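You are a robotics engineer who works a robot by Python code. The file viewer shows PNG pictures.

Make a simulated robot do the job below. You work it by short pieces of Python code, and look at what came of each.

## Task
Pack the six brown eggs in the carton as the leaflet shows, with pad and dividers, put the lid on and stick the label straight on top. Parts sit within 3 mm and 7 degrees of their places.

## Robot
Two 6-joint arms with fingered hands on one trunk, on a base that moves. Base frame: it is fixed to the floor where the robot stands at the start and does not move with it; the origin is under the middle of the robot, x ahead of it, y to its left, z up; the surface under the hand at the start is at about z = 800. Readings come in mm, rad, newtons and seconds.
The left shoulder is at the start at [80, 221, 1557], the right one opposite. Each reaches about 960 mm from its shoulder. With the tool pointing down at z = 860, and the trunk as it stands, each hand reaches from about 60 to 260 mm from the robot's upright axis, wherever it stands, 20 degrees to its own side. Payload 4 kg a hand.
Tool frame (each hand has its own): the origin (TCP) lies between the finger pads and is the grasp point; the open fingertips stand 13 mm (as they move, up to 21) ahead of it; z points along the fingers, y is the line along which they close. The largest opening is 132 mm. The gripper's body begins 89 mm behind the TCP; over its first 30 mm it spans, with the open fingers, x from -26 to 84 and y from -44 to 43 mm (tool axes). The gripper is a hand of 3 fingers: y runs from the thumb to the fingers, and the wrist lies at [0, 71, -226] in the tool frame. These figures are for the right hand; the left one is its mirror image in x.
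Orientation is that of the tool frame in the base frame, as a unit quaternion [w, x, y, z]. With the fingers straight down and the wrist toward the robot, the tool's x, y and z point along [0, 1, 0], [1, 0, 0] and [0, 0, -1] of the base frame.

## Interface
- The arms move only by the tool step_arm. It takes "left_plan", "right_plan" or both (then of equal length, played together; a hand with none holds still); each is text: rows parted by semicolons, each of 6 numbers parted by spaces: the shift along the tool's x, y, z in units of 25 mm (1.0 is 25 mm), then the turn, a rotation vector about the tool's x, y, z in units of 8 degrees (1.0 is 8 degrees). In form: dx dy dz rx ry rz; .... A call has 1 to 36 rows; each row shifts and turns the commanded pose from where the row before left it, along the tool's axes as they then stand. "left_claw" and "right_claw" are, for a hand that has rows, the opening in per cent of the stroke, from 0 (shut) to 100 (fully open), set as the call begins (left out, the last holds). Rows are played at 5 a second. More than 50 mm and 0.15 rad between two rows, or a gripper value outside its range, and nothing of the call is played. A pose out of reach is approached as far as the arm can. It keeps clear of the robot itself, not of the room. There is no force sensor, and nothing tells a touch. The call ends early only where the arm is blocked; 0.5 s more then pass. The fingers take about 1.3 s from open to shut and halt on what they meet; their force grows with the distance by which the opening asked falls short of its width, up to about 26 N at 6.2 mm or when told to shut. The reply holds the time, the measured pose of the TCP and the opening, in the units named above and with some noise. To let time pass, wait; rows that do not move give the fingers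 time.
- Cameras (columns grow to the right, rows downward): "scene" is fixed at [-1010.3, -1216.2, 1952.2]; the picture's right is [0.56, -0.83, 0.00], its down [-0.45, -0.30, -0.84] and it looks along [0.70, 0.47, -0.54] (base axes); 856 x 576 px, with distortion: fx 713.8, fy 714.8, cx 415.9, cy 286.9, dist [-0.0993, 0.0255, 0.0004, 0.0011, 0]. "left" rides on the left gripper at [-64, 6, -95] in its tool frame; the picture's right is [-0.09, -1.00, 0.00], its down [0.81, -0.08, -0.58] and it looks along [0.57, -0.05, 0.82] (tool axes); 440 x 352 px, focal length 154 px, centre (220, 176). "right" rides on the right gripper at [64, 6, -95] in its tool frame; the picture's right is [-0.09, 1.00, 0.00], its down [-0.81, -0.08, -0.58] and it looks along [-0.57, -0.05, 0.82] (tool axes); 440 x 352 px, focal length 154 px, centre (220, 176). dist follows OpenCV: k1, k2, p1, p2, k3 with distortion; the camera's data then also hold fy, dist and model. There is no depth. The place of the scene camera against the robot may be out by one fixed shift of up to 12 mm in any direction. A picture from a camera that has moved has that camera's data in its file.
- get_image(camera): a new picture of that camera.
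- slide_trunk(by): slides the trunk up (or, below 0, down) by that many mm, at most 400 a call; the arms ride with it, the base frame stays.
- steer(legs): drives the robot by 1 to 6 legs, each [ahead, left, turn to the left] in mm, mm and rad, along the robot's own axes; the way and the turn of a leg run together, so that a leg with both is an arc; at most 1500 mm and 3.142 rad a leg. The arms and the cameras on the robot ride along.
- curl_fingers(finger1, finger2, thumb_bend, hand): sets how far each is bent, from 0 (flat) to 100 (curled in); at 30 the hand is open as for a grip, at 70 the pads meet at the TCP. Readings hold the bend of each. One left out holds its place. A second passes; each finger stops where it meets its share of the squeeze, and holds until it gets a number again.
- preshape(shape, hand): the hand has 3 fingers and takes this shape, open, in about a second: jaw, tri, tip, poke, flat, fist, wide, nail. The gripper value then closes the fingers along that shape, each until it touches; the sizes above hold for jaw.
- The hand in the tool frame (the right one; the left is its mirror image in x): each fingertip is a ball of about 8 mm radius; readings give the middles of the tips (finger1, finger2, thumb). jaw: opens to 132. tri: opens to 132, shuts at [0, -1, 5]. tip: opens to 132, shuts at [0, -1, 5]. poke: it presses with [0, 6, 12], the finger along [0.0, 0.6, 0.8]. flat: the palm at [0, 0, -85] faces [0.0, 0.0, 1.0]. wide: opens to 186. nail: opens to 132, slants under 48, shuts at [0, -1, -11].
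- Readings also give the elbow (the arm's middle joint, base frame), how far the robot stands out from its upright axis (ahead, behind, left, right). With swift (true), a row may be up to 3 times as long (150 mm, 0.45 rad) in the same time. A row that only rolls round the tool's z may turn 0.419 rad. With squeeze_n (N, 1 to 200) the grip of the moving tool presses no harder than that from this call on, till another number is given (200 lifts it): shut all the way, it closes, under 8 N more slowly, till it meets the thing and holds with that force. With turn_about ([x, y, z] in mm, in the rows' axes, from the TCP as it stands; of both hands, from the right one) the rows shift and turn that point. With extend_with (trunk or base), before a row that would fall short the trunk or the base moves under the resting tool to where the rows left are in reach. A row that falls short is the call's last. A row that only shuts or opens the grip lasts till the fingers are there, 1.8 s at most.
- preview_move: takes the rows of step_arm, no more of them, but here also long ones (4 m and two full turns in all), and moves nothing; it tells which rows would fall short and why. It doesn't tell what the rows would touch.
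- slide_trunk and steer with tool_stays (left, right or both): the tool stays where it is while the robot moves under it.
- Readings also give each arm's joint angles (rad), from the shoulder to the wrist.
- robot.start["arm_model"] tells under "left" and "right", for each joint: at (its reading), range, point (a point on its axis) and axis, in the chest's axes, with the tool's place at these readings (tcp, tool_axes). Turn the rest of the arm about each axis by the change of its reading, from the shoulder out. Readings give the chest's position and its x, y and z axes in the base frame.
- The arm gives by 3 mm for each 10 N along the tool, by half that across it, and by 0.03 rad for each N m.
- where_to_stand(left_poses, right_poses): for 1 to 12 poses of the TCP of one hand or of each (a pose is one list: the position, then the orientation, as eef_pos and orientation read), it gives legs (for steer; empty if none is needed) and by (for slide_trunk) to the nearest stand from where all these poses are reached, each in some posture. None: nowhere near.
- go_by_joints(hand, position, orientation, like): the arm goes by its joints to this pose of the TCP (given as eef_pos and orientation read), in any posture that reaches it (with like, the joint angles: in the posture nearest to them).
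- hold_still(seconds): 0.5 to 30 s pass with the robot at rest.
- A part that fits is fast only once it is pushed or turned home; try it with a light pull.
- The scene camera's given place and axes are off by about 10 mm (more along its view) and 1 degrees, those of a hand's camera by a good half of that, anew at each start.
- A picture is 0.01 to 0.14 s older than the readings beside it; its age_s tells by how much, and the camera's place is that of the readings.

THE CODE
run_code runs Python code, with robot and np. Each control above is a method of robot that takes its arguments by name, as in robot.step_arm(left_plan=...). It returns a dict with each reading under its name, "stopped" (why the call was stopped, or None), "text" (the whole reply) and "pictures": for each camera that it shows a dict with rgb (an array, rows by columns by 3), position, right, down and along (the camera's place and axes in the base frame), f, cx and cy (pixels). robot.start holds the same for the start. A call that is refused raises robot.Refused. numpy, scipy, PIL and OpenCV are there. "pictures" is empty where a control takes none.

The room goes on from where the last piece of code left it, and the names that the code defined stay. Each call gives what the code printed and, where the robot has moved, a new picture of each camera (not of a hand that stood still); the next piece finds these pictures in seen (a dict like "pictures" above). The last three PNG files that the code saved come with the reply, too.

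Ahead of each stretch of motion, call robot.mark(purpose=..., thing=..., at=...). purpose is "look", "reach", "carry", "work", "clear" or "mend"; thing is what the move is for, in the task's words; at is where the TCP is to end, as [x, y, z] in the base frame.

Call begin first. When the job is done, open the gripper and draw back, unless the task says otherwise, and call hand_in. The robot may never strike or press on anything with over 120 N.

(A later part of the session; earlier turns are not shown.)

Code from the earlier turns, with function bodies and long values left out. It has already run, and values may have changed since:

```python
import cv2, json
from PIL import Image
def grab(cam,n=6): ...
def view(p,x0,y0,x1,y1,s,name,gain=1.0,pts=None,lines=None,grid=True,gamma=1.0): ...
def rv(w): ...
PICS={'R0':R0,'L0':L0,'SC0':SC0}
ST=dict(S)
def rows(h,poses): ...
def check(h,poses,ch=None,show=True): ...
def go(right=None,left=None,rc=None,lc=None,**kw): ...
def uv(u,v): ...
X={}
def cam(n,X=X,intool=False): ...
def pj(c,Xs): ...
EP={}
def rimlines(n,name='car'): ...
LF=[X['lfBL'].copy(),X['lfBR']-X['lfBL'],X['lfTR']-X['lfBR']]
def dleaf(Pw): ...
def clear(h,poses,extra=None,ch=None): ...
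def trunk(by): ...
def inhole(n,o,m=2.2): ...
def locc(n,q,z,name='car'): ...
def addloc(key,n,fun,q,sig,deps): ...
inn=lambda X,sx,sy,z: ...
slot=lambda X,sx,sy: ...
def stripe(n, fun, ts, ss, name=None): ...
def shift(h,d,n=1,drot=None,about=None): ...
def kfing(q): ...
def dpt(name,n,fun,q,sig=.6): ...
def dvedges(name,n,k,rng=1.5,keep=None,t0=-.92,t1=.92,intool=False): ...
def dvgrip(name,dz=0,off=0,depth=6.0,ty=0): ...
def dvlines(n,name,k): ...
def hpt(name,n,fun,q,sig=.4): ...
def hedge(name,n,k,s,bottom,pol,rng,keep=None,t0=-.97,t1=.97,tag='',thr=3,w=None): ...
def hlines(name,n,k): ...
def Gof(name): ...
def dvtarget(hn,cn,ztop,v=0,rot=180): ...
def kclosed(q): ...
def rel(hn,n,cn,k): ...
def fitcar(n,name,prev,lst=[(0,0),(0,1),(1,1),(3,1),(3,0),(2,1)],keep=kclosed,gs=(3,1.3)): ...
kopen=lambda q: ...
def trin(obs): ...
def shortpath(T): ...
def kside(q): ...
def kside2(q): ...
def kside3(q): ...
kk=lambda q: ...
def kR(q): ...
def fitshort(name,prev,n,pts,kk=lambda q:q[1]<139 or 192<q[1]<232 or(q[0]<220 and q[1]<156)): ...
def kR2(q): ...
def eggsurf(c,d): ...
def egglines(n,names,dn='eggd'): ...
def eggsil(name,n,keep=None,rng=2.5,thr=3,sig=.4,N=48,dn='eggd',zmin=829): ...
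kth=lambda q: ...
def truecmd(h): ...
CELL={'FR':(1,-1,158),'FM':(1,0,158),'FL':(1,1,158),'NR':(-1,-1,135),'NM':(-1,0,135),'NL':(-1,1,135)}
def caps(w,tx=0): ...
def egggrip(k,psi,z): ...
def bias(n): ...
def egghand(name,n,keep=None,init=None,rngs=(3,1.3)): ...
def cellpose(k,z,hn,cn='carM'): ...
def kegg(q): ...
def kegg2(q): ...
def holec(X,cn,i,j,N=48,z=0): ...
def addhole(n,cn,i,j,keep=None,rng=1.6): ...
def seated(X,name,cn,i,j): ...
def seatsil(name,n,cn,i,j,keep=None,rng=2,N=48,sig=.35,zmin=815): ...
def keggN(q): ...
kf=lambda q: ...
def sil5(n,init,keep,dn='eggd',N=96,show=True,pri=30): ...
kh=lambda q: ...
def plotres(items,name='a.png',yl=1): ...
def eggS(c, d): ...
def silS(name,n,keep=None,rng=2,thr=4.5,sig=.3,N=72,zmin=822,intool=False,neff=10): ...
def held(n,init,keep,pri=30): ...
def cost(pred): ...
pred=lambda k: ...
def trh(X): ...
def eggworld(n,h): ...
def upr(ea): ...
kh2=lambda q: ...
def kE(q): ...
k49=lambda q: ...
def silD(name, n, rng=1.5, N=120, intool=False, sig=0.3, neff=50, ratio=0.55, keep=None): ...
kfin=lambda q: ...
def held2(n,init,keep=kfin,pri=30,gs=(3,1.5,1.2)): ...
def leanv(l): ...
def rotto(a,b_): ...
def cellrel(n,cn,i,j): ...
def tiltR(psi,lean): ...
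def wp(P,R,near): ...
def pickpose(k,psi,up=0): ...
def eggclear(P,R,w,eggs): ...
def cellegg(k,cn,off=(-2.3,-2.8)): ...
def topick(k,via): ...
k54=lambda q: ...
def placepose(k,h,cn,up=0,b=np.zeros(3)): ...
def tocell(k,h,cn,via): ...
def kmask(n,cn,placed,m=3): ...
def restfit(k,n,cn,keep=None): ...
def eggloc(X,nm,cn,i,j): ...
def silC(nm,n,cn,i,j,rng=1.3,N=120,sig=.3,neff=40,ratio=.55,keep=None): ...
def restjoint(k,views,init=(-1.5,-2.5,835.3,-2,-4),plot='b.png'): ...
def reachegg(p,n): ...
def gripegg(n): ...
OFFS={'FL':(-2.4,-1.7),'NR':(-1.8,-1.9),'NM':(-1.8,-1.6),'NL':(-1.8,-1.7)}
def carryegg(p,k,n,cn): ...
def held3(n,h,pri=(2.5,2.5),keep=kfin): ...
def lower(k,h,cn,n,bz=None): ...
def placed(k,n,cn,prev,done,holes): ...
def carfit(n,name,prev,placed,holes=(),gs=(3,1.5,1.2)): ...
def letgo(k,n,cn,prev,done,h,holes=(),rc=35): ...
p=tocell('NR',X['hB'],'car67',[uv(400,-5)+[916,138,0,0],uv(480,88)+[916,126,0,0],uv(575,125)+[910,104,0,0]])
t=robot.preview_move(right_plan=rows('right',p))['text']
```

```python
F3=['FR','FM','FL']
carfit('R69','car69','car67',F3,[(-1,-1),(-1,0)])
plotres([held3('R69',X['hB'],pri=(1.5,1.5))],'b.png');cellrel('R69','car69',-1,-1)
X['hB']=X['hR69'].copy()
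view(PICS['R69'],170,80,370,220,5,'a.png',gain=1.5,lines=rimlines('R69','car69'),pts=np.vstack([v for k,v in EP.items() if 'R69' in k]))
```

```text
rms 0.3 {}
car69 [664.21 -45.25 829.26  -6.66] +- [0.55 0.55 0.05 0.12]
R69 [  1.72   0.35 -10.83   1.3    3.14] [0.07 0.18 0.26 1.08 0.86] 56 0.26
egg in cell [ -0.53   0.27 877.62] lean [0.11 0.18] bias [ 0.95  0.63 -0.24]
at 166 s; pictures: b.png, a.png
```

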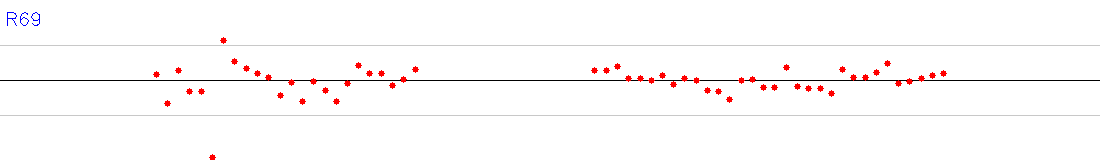

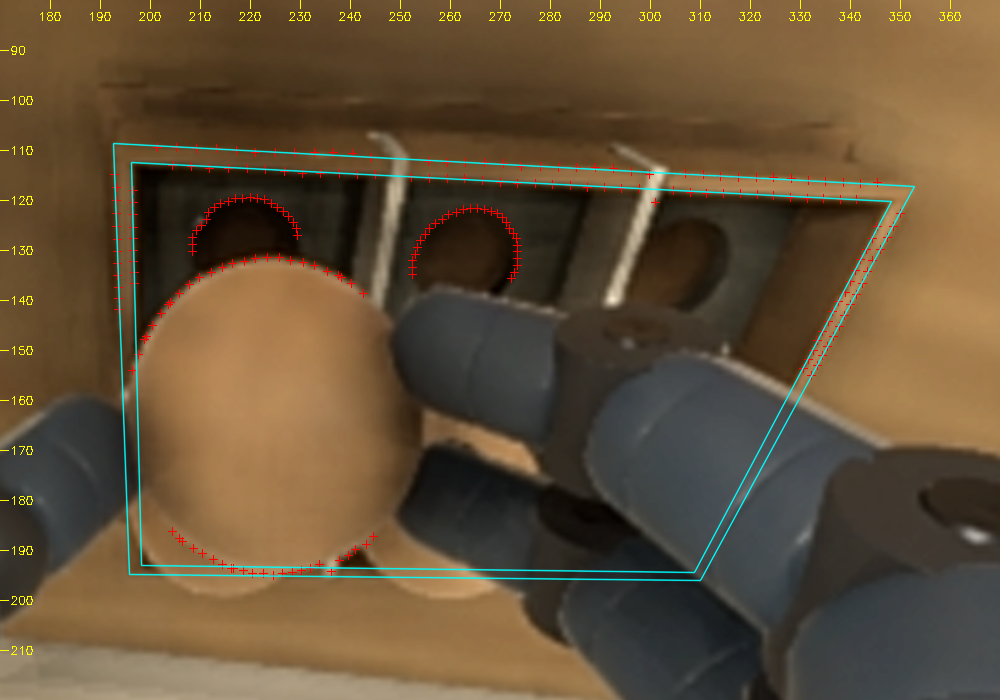

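```python
X['hB']=np.array([1.7,.45,-11,.6,2.6]);OFF=np.array([-1.7,-1.7])
P,R=placepose('NR',X['hB'],'car69');print((P+np.array([[12,31,5.5],[-12,31,5.5],[0,-32,4.3]])@R.T)[:,2]-[7.9,7.9,8.6]-829.3);clear('right',[placepose('NR',X['hB'],'car69',u) for u in(30,0)])
lower('NR',X['hB'],'car69','R69',.3)
placed('NR','R70','car70','car69',F3,[(-1,0)])
```

```text
[5.1  6.12 1.79]
leaflet gap [18, 18] wall gap 90.0
right t 167.6 meas [632.  -94.1 846.2] [92.49 -3.73 -2.49] | meas-cmd [0.24 1.08 0.53] [-0.19 -0.06 -0.  ] | w 33.3 bend [60.0, 60.0, 61.0] q [-0.74, 0.321, 0.0, 1.072, -0.581, -1.648, -1.084] chest [169.6, -30.5, 1517.2] stopped None
rms 0.97 {'car70rim31@R70': 3.0}
car70 [664.3  -45.6  829.26  -6.83] +- [0.55 0.55 0.05 0.13]
R70 [  1.58   0.21 -10.54  -1.02   4.51] [0.07 0.18 0.25 1.13 0.92] 59 0.81
egg in cell [ -2.45  -1.82 835.74] lean [-3.49  0.17] bias [-0.08  0.51  0.46]
at 168 s; pictures: scene, right, b.png, a.png
```

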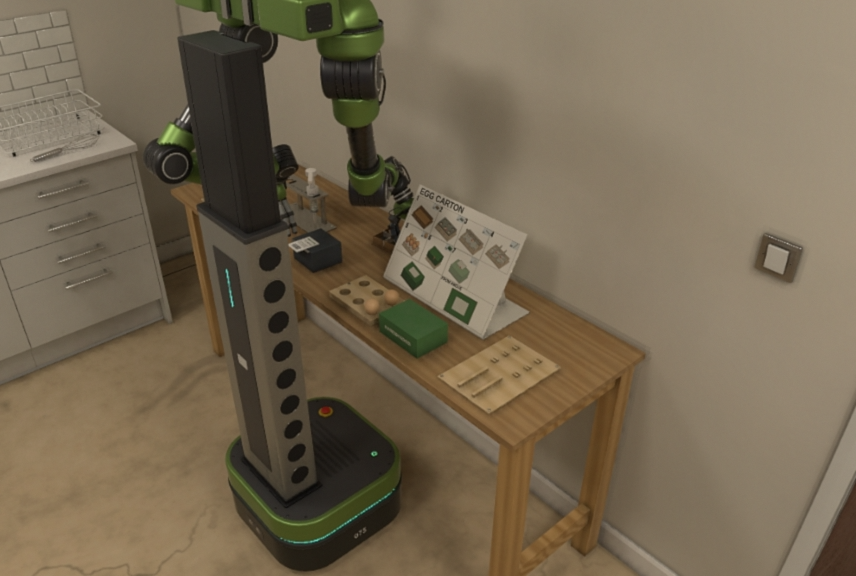

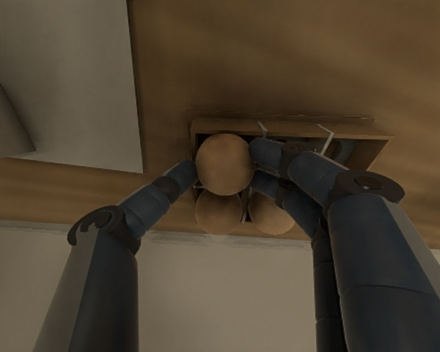

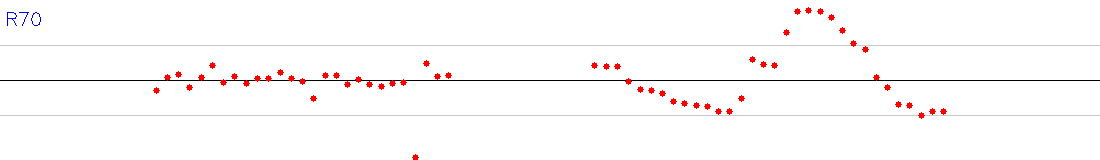

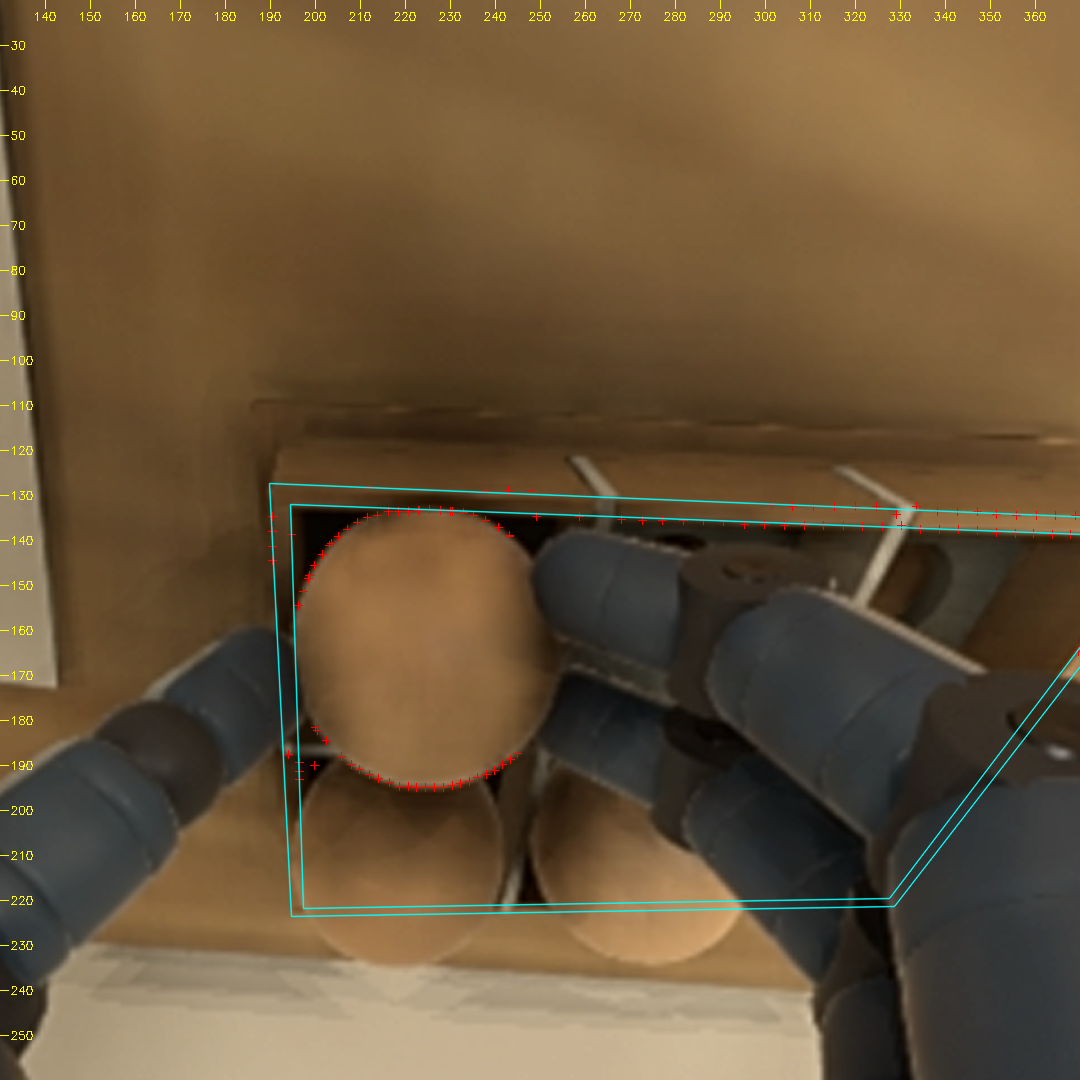

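```python
letgo('NR','R71','car71','car70',F3,X['hB'],rc=35)
```

```text
right t 169.1 meas [632.  -94.3 844.8] [92.49 -3.73 -2.49] | meas-cmd [ 0.24  0.88 -0.87] [-0.19 -0.06 -0.  ] | w 45.9 bend [56.0, 56.0, 56.0] q [-0.74, 0.321, 0.0, 1.068, -0.581, -1.644, -1.08] chest [169.7, -30.5, 1517.1] stopped None
rms 1.6 {'car71rim11@R71': 2.7, 'car71rim31@R71': 3.7}
car71 [664.51 -45.08 829.26  -6.87] +- [0.55 0.55 0.05 0.14]
egg in cell [ -2.11  -3.   835.46] lean [-2.97 -0.27] bias [-0.2   1.01 -0.87]
at 169 s; pictures: scene, right, a.png
```

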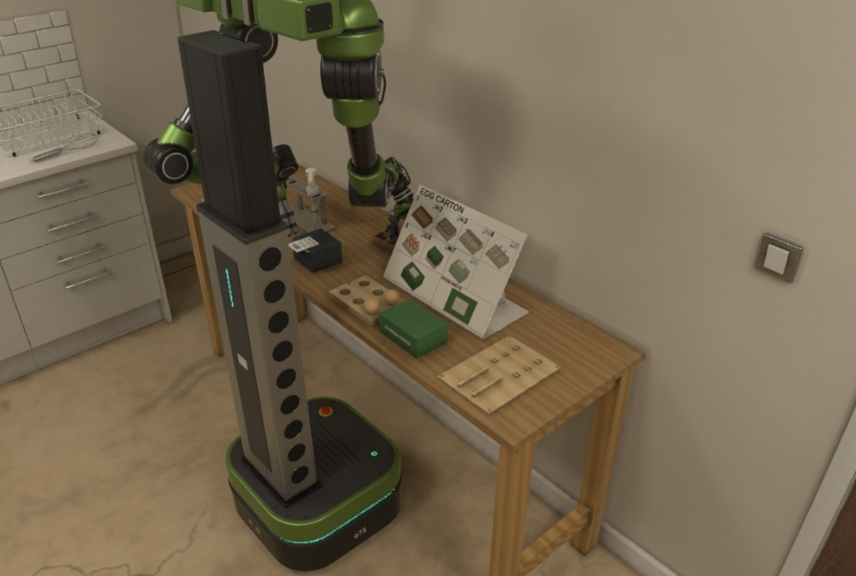

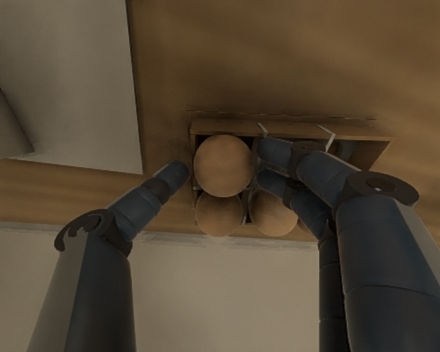

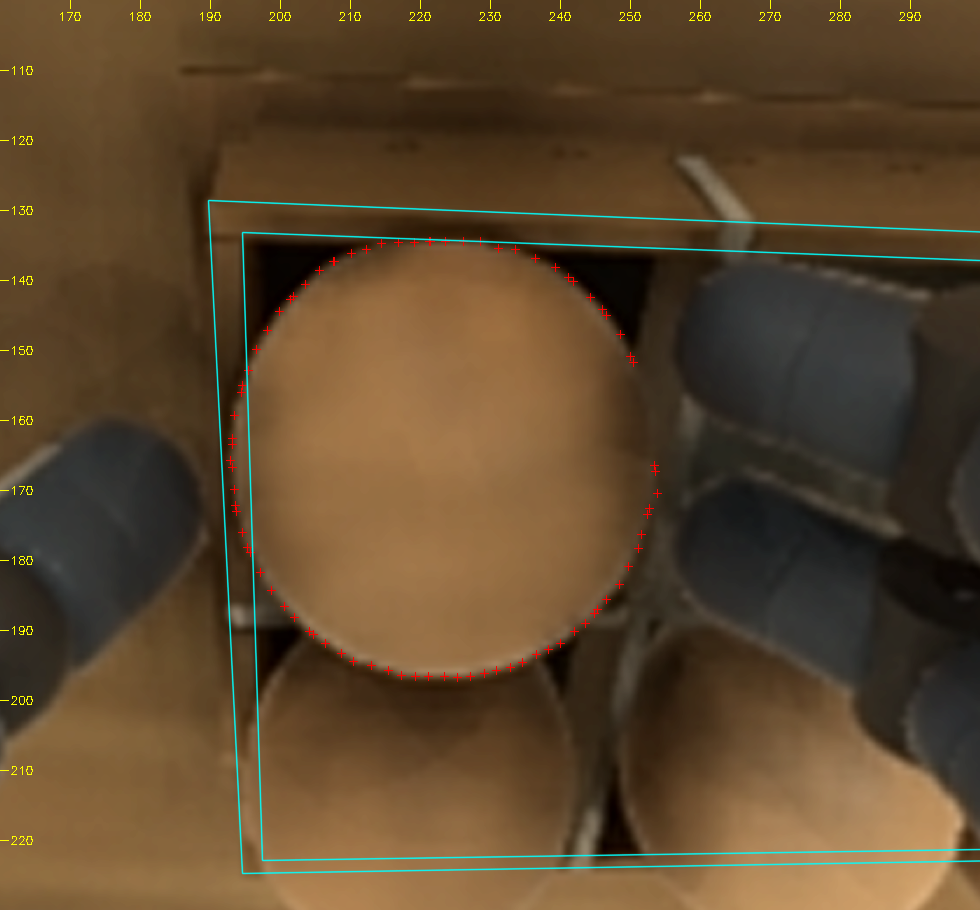

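```python
p=topick('eF2',[uv(575,128)+[905,102,0,0],uv(480,78)+[908,116,0,0],uv(410,-15)+[906,122,0,0]])
eg=[X[j+'w'][:3] for j in('eF2','eN2')]
print(len(p),np.round([q[0] for q in p]).tolist(),[round(eggclear(q,Rr,46,eg),1) for q,Rr in p[-6:]]);clear('right',p);check('right',p)
t=robot.preview_move(right_plan=rows('right',p))['text'];print(t)
```

```text
17 [[632.0, -95.0, 860.0], [632.0, -95.0, 884.0], [621.0, -83.0, 898.0], [605.0, -44.0, 903.0], [583.0, -19.0, 905.0], [542.0, -27.0, 907.0], [501.0, -38.0, 908.0], [461.0, -55.0, 908.0], [427.0, -80.0, 907.0], [398.0, -111.0, 906.0], [375.0, -147.0, 904.0], [358.0, -186.0, 901.0], [347.0, -227.0, 897.0], [344.0, -241.0, 895.0], [347.0, -240.0, 875.0], [348.0, -239.0, 857.0], [349.0, -239.0, 849.0]] [np.float64(37.9), np.float64(27.5), np.float64(31.1), np.float64(15.1), np.float64(4.5), np.float64(1.9)]
leaflet gap [18, 15, 23, 51, 62, 45, 39, 48, 67, 84, 94, 99, 98, 97, 85, 75, 71] wall gap 91.0
right 17 0.33/5 0.27/5 0.18/5 0.15/5 0.16/5 0.15/5 0.14/5 0.14/5 0.15/5 0.17/5 0.23/5 0.33/5 0.45/3 0.44/3 0.47/2 0.49/2 0.50/2 [-0.88 -0.65  0.    1.96 -0.74 -1.33 -1.27]
every row is in reach
right fingertips at the last pose, as now bent (base frame): [[323.0, -219.0, 843.0], [344.0, -206.0, 845.0], [367.0, -266.0, 846.0]]
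at 169 s; pictures: scene
```

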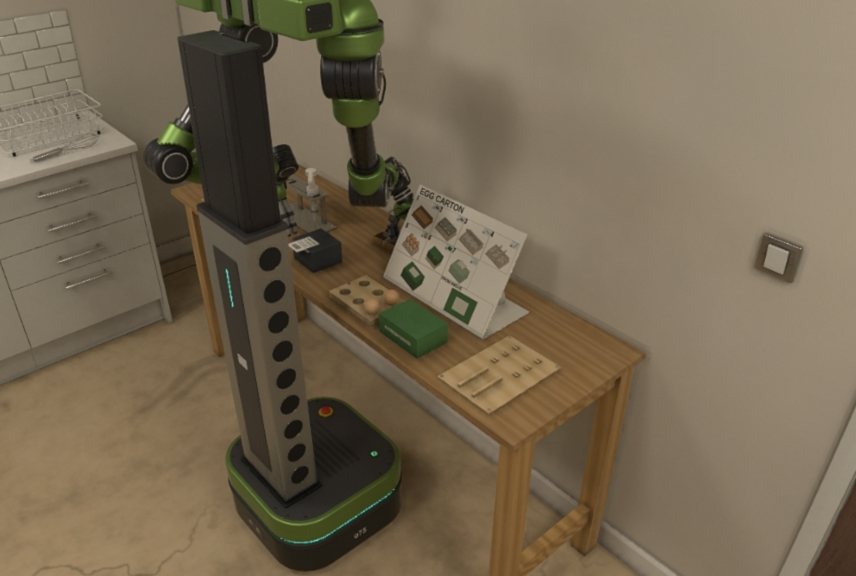

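```python
reachegg(p,'R72')
```

```text
right t 173.7 meas [ 348.2 -239.1  850.1] [122.07   0.69  -6.96] | meas-cmd [-1.14 -0.2   0.74] [-0.1  -0.05  0.1 ] | w 45.9 bend [56.0, 56.0, 56.0] q [-0.909, -0.656, 0.0, 1.967, -0.742, -1.344, -1.246] chest [168.9, -32.1, 1517.2] stopped None
[  0.85  -1.42 -11.51  -4.35  -0.29] [0.04 0.13 0.18 1.09 1.13] 83 (array([ 351.01, -237.23,  838.53]), array([-0.17, -0.1 ,  0.98])) [-0.31 -0.44  0.43]
at 174 s; pictures: scene, right, a.png
```

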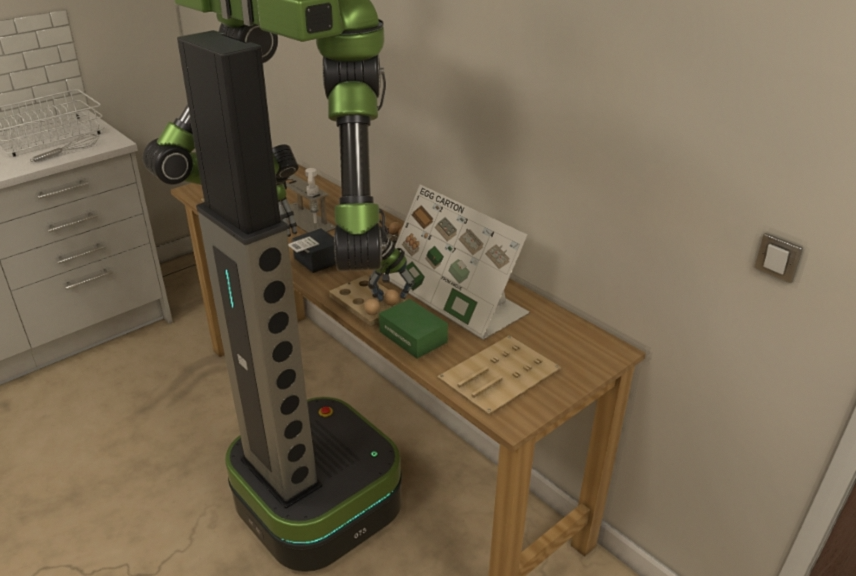

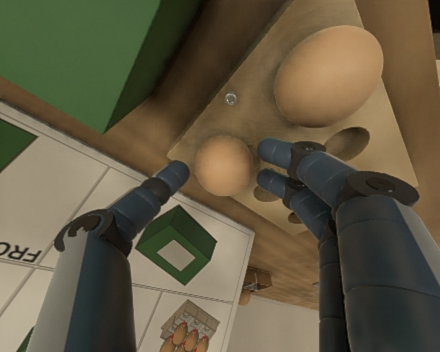

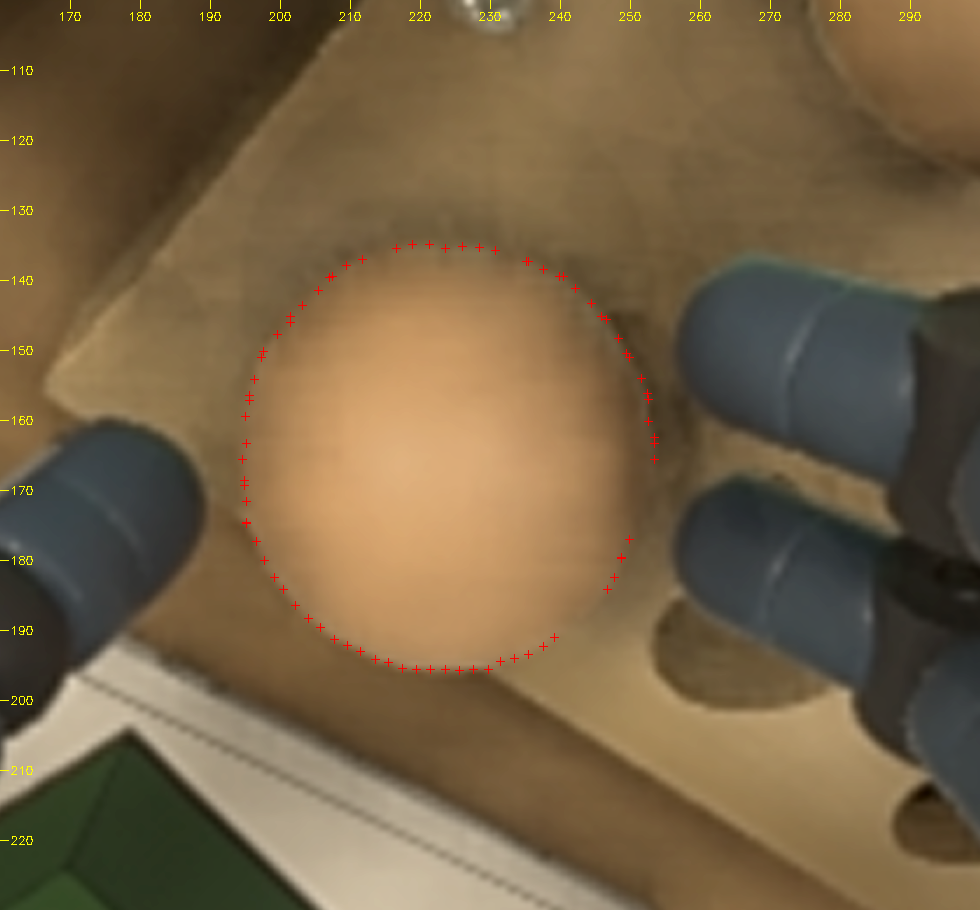

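```python
gripegg('R72')
OFF=np.array([-1.6,-1.9]);X['hB']=np.array([.8,.3,-11.1,-.5,2.2])
p=tocell('NM',X['hB'],'car69',[uv(410,-15)+[916,123,0,0],uv(480,85)+[917,125,0,0],uv(575,130)+[915,126,0,0]])
print(len(p),np.round([q[0] for q in p]).tolist());clear('right',p+[placepose('NM',X['hB'],'car69')]);check('right',p)
t=robot.preview_move(right_plan=rows('right',p))['text'];print(t)
if 'every row is in reach' in t and ST['right_gripper_width']>29: carryegg(p,'NM','R73','car69')
```

```text
right t 174.4 meas [ 349.5 -238.1  848.6] [122.07   0.69  -6.96] | meas-cmd [-0.66 -0.6  -0.62] [-0.1  -0.05  0.1 ] | w 32.8 bend [60.0, 60.0, 60.0] q [-0.918, -0.653, 0.0, 1.965, -0.74, -1.353, -1.243] chest [169.1, -32.1, 1517.2] stopped None
[[12.2, 25.0, 4.8], [-11.7, 25.5, 4.6], [-1.0, -25.9, 3.8]]
14 [[349.0, -238.0, 859.0], [347.0, -239.0, 881.0], [354.0, -236.0, 901.0], [370.0, -201.0, 912.0], [379.0, -160.0, 915.0], [392.0, -120.0, 916.0], [417.0, -85.0, 917.0], [448.0, -57.0, 917.0], [486.0, -37.0, 917.0], [527.0, -26.0, 917.0], [568.0, -18.0, 916.0], [609.0, -24.0, 914.0], [639.0, -45.0, 903.0], [639.0, -45.0, 888.0]]
leaflet gap [76, 88, 93, 92, 93, 91, 77, 59, 49, 53, 71, 66, 35, 34, 35] wall gap 81.0
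right 14 0.49/2 0.47/2 0.44/3 0.41/5 0.26/5 0.17/5 0.15/5 0.17/5 0.21/5 0.26/5 0.32/5 0.40/5 0.50/5 0.53/5 [-0.83  0.31  0.    1.21 -0.66 -1.47 -1.56]
every row is in reach
right fingertips at the last pose, as now bent (base frame): [[615.0, -32.0, 884.0], [634.0, -18.0, 885.0], [654.0, -66.0, 882.0]]
right t 178.4 meas [639.3 -45.7 889.2] [125.92  -2.22  -1.69] | meas-cmd [ 0.28 -0.53  0.84] [-0.1   0.02 -0.03] | w 32.7 bend [60.0, 60.0, 60.0] q [-0.836, 0.295, 0.0, 1.234, -0.658, -1.485, -1.564] chest [169.9, -30.3, 1517.5] stopped None
at 178 s; pictures: scene, right, a.png
```

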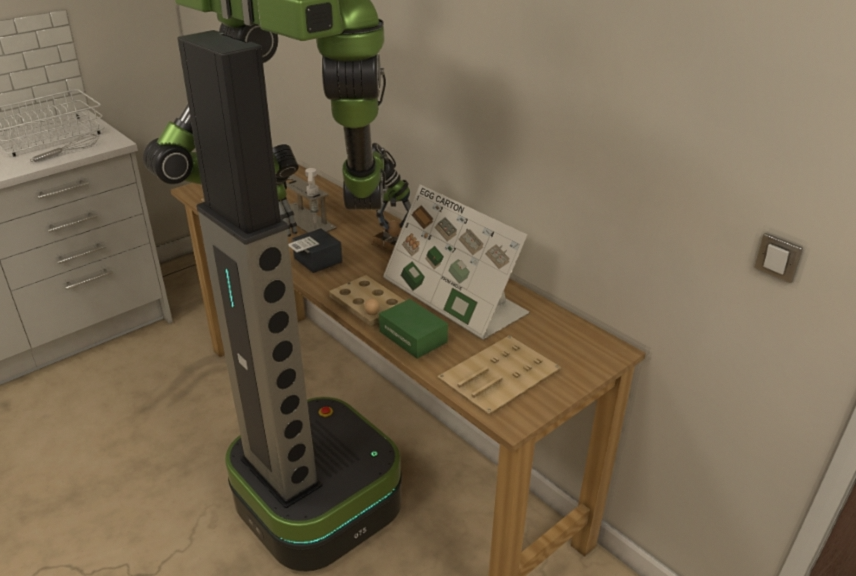

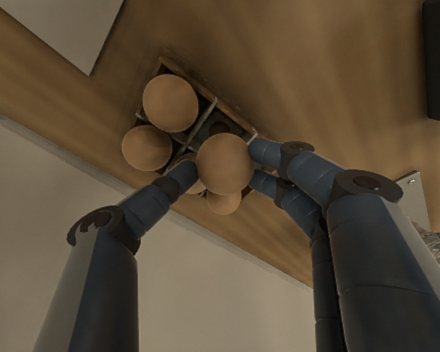

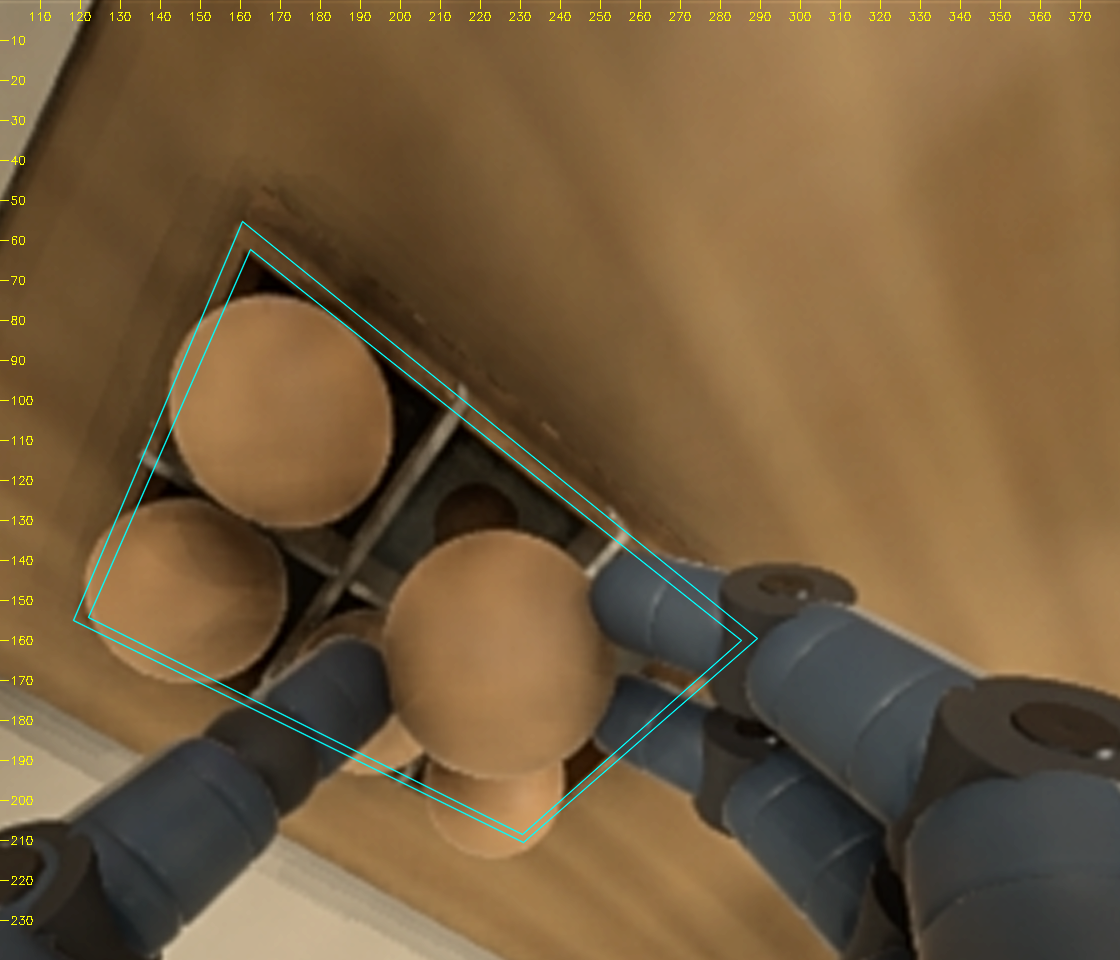

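```python
D4=F3+['NR']
carfit('R73','car73','car69',D4,[(-1,0)])
plotres([held3('R73',X['hB'],pri=(1.5,1.5))],'b.png');cellrel('R73','car73',-1,0)
restfit('NR','R73','car73');restfit('FR','R73','car73')
view(PICS['R73'],110,40,310,230,5,'a.png',gain=1.5,lines=rimlines('R73','car73'),pts=np.vstack([v for k,v in EP.items() if 'R73' in k]))
eg=[cellegg('FR','car73',(-3.2,-3.4)),cellegg('FM','car73',(-3.5,-2.6)),cellegg('NR','car73',(-2.3,-2.9))]
for th in(128,130,132.5,135):
    CELL['NM']=(-1,0,th);P,R=placepose('NM',X['hR73'],'car73');print(th,[[round(eggclear(P,R,w,[e]),1) for e in eg] for w in(34,42,46)])
```

```text
rms 0.63 {'car73rim01@R73': 2.0}
car73 [664.67 -45.98 829.27  -6.82] +- [0.55 0.55 0.05 0.15]
R73 [  1.58  -0.07 -10.99  -0.73   2.06] [0.07 0.17 0.25 1.04 0.96] 50 0.33
egg in cell [ -2.66  -0.15 877.8 ] lean [-1.62 -1.74] bias [-0.21  0.38  0.31]
NR rests at [ -2.88  -2.98 835.79] lean [-1.31 -6.21] +- [1.86 1.85] 111
FR rests at [ -3.43  -3.14 835.34] lean [-1.9  -2.19] +- [7.82 8.82] 16
128 [[np.float64(6.8), np.float64(6.7), np.float64(3.1)], [np.float64(3.6), np.float64(6.7), np.float64(2.0)], [np.float64(2.1), np.float64(6.8), np.float64(1.6)]]
130 [[np.float64(6.6), np.float64(5.8), np.float64(4.0)], [np.float64(3.4), np.float64(5.6), np.float64(3.0)], [np.float64(1.9), np.float64(5.7), np.float64(2.7)]]
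132.5 [[np.float64(6.5), np.float64(4.7), np.float64(5.2)], [np.float64(3.3), np.float64(4.3), np.float64(4.4)], [np.float64(1.8), np.float64(4.3), np.float64(4.1)]]
135 [[np.float64(6.6), np.float64(3.5), np.float64(6.3)], [np.float64(3.4), np.float64(3.0), np.float64(5.7)], [np.float64(1.8), np.float64(2.9), np.float64(5.5)]]
at 178 s; pictures: b.png, a.png
```

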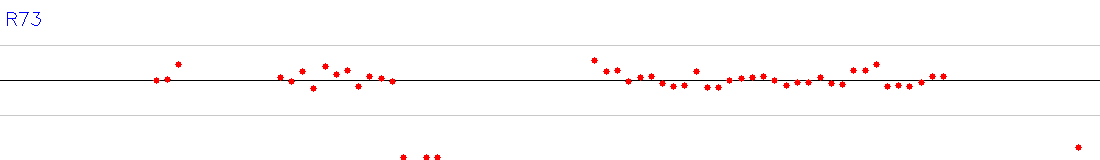

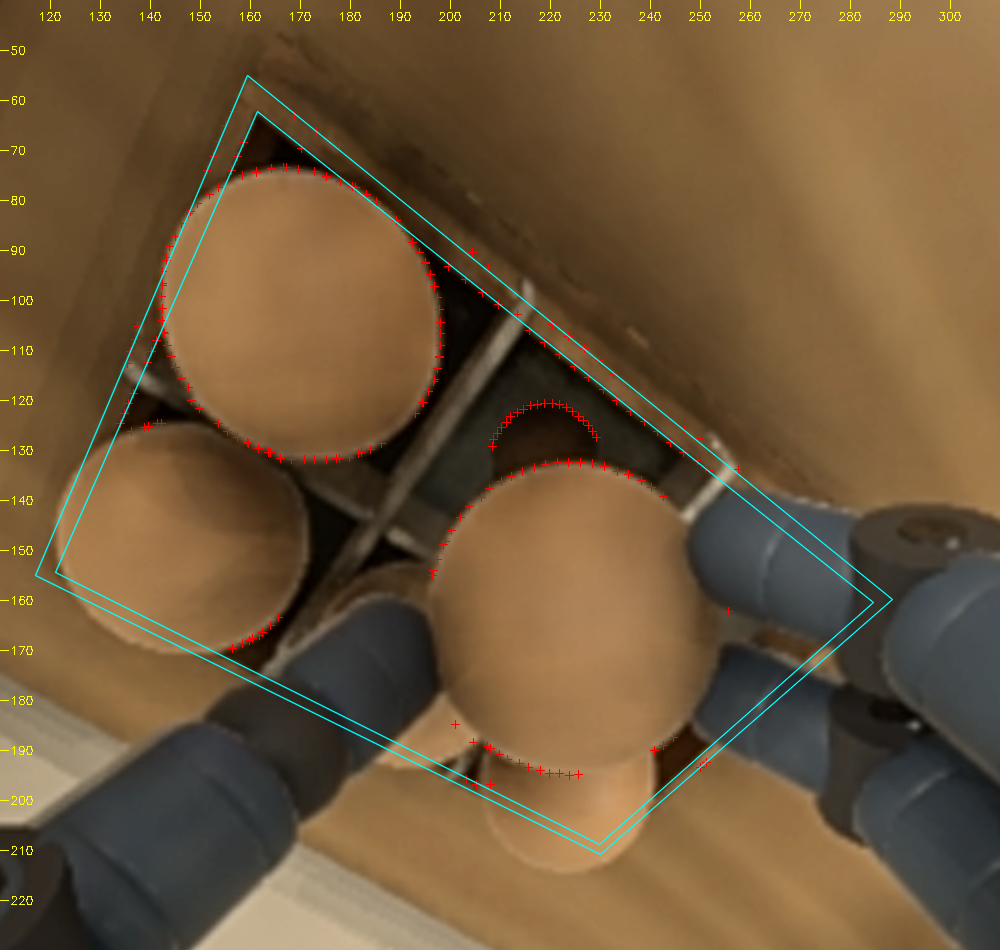

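```python
CELL['NM']=(-1,0,132.5);X['hB']=np.array([1.55,.05,-11.1,-.5,2.1]);OFF=np.array([-1.7,-1.9])
lower('NM',X['hB'],'car73','R73',.3)
placed('NM','R74','car74','car73',D4,[])
```

```text
right t 179.5 meas [639.8 -47.5 846.2] [125.92  -2.22  -1.69] | meas-cmd [-0.01 -0.56  0.37] [-0.02  0.08  0.13] | w 32.7 bend [60.0, 60.0, 60.0] q [-0.831, 0.325, 0.0, 1.066, -0.67, -1.374, -1.482] chest [169.9, -30.4, 1517.6] stopped None
rms 0.7 {}
car74 [663.82 -45.9  829.26  -6.68] +- [0.55 0.54 0.05 0.13]
R74 [  1.6   -0.19 -10.97  -0.15   2.43] [0.05 0.15 0.21 0.94 0.82] 62 0.36
egg in cell [ -0.89  -2.36 836.25] lean [-1.46 -1.11] bias [-0.45 -0.33  1.27]
at 180 s; pictures: scene, right, b.png, a.png
```

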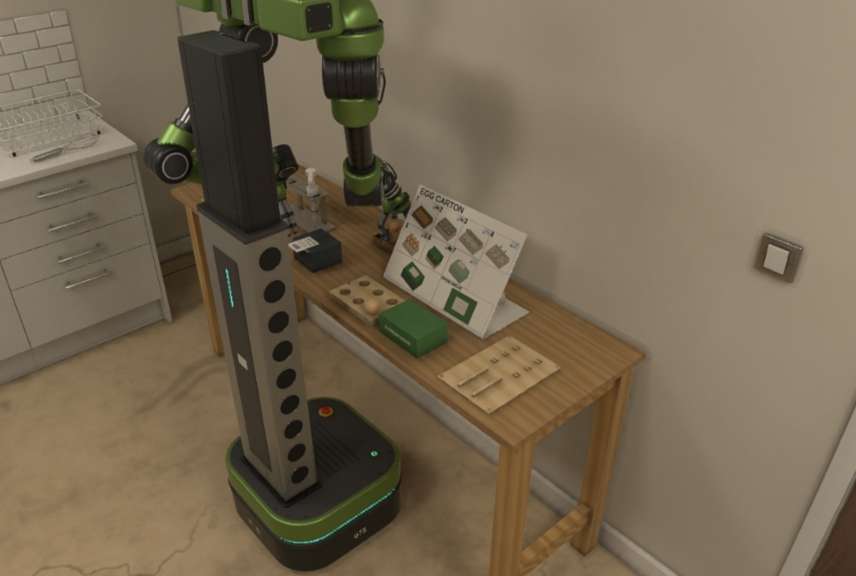

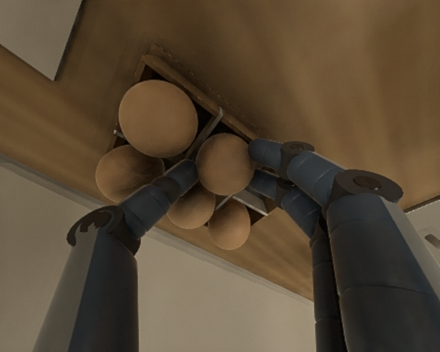

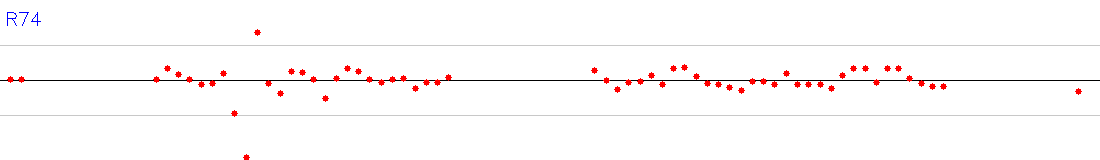

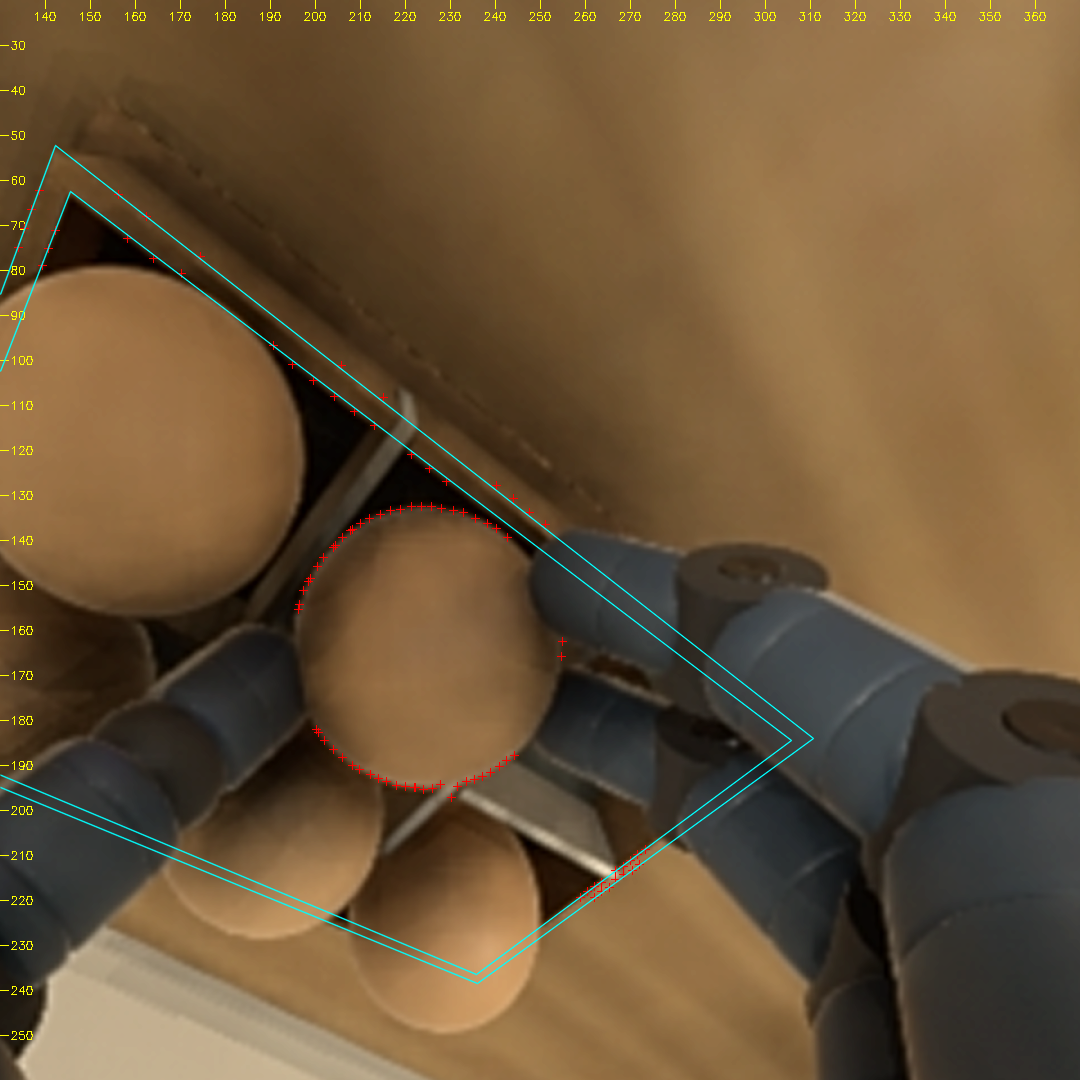

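```python
Q=rv([0,0,np.radians(X['car74'][3])])
r=go(right=shift('right',Q@[-.6,0,-.8],1))
letgo('NM','R75','car75','car73',D4,X['hB'],rc=33)
```

```text
right t 180.0 meas [639.5 -47.6 845.9] [125.93  -2.3   -1.83] | meas-cmd [ 0.29 -0.73  0.87] [0.12 0.01 0.12] | w 32.7 bend [60.0, 60.0, 60.0] q [-0.831, 0.323, 0.0, 1.066, -0.67, -1.372, -1.482] chest [169.7, -30.4, 1517.6] stopped None
right t 181.1 meas [639.4 -46.5 843.8] [125.92  -2.22  -1.69] | meas-cmd [ 0.19  0.37 -1.23] [-0.02  0.08  0.13] | w 42.7 bend [57.0, 57.0, 57.0] q [-0.833, 0.325, 0.0, 1.059, -0.672, -1.37, -1.478] chest [169.8, -30.4, 1517.5] stopped None
rms 1.03 {}
car75 [664.44 -46.   829.26  -6.92] +- [0.55 0.54 0.05 0.13]
egg in cell [ -2.7   -2.14 835.49] lean [-4.03  0.82] bias [-0.11 -0.25 -0.16]
at 181 s; pictures: scene, right, a.png
```

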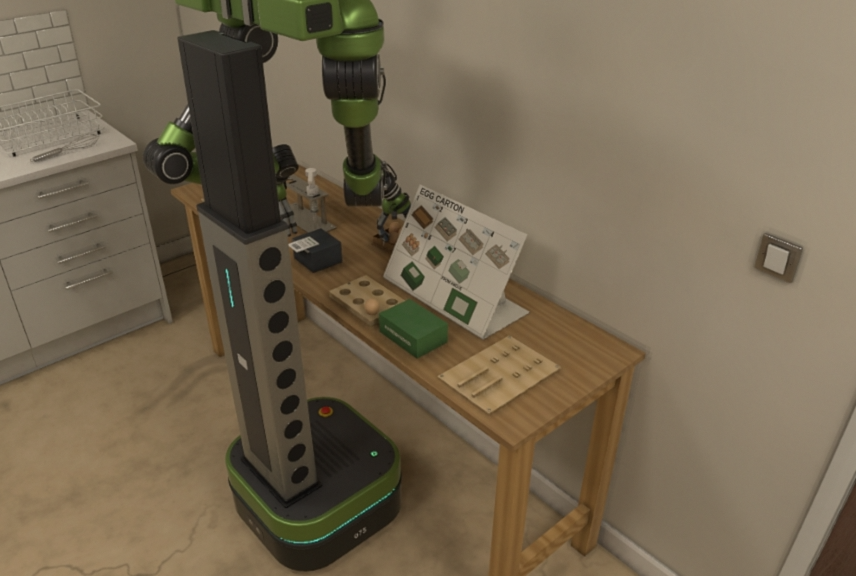

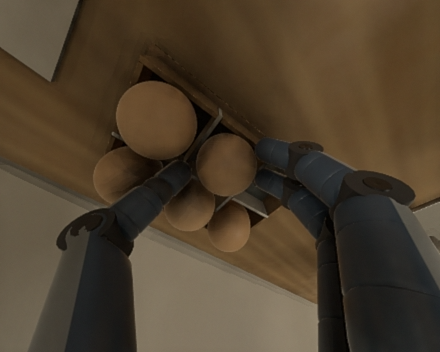

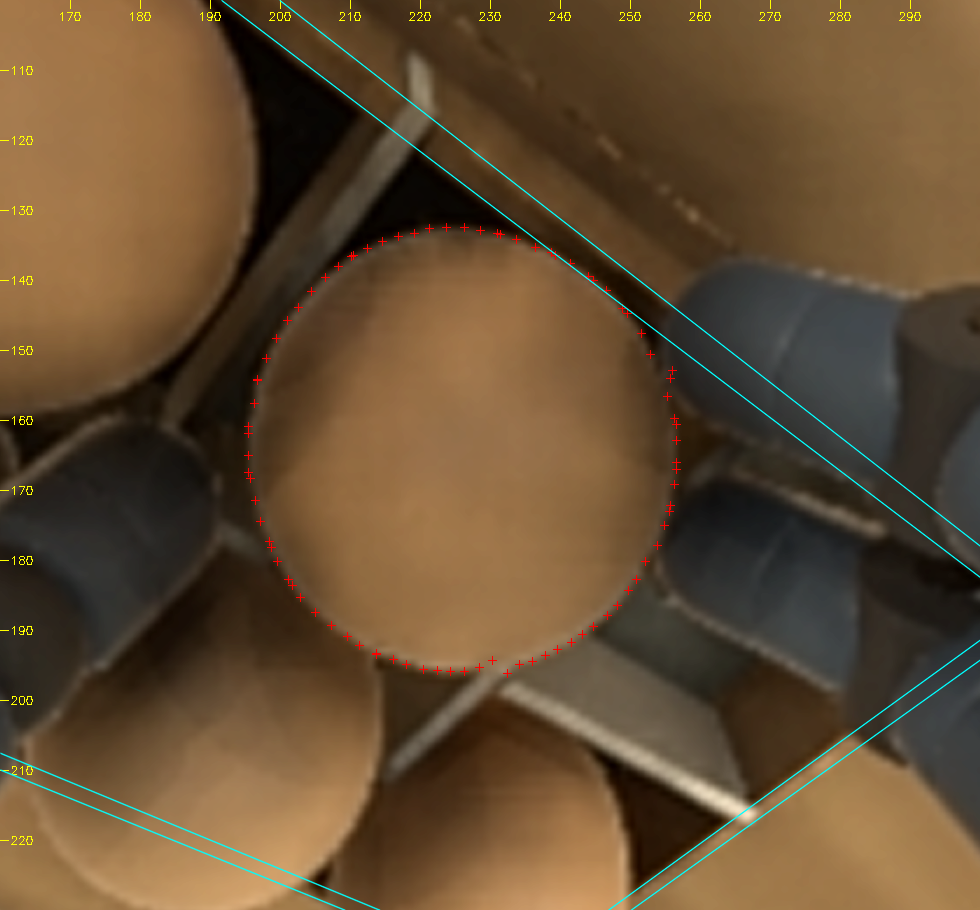

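```python
def rectify(n,O,A,B,w,h,name,gain=1.3):
    # picture of the plane O + s*A + t*B, s,t in 0..1
    s,t=np.meshgrid((np.arange(w)+.5)/w,(np.arange(h)+.5)/h);Pw=O+s.reshape(-1,1)*A+t.reshape(-1,1)*B
    c=cam(n);q=pj(c,Pw);ok=((Pw-c[0])@c[1][:,2])>5;q[~ok]=-10
    im=cv2.remap(PICS[n]['rgb'],q[:,0].reshape(h,w).astype(np.float32),q[:,1].reshape(h,w).astype(np.float32),cv2.INTER_CUBIC)
    im=np.clip(im*gain,0,255).astype(np.uint8)
    if name: Image.fromarray(im).save(name)
    return im
print(LF)
O=LF[0]+LF[2] if LF[2][2]>100 else LF[0]+LF[1];A,B=(LF[1],-LF[2]) if LF[2][2]>100 else (LF[2],-LF[1])
rectify('R72',O,A,B,1260,900,'a.png')
snap_=grab('scene',8);PICS['SC9']=snap_
view(PICS['SC9'],360,280,470,370,9,'b.png',gain=1.5)
view(PICS['R72'],0,0,240,180,4.5,'c.png',gain=1.6)
```

```text
[array([ 470.58, -120.15,  804.06]), array([-107.84, -407.76,    2.52]), array([144.14, -36.02, 259.7 ])]
at 181 s; pictures: a.png, b.png, c.png
```

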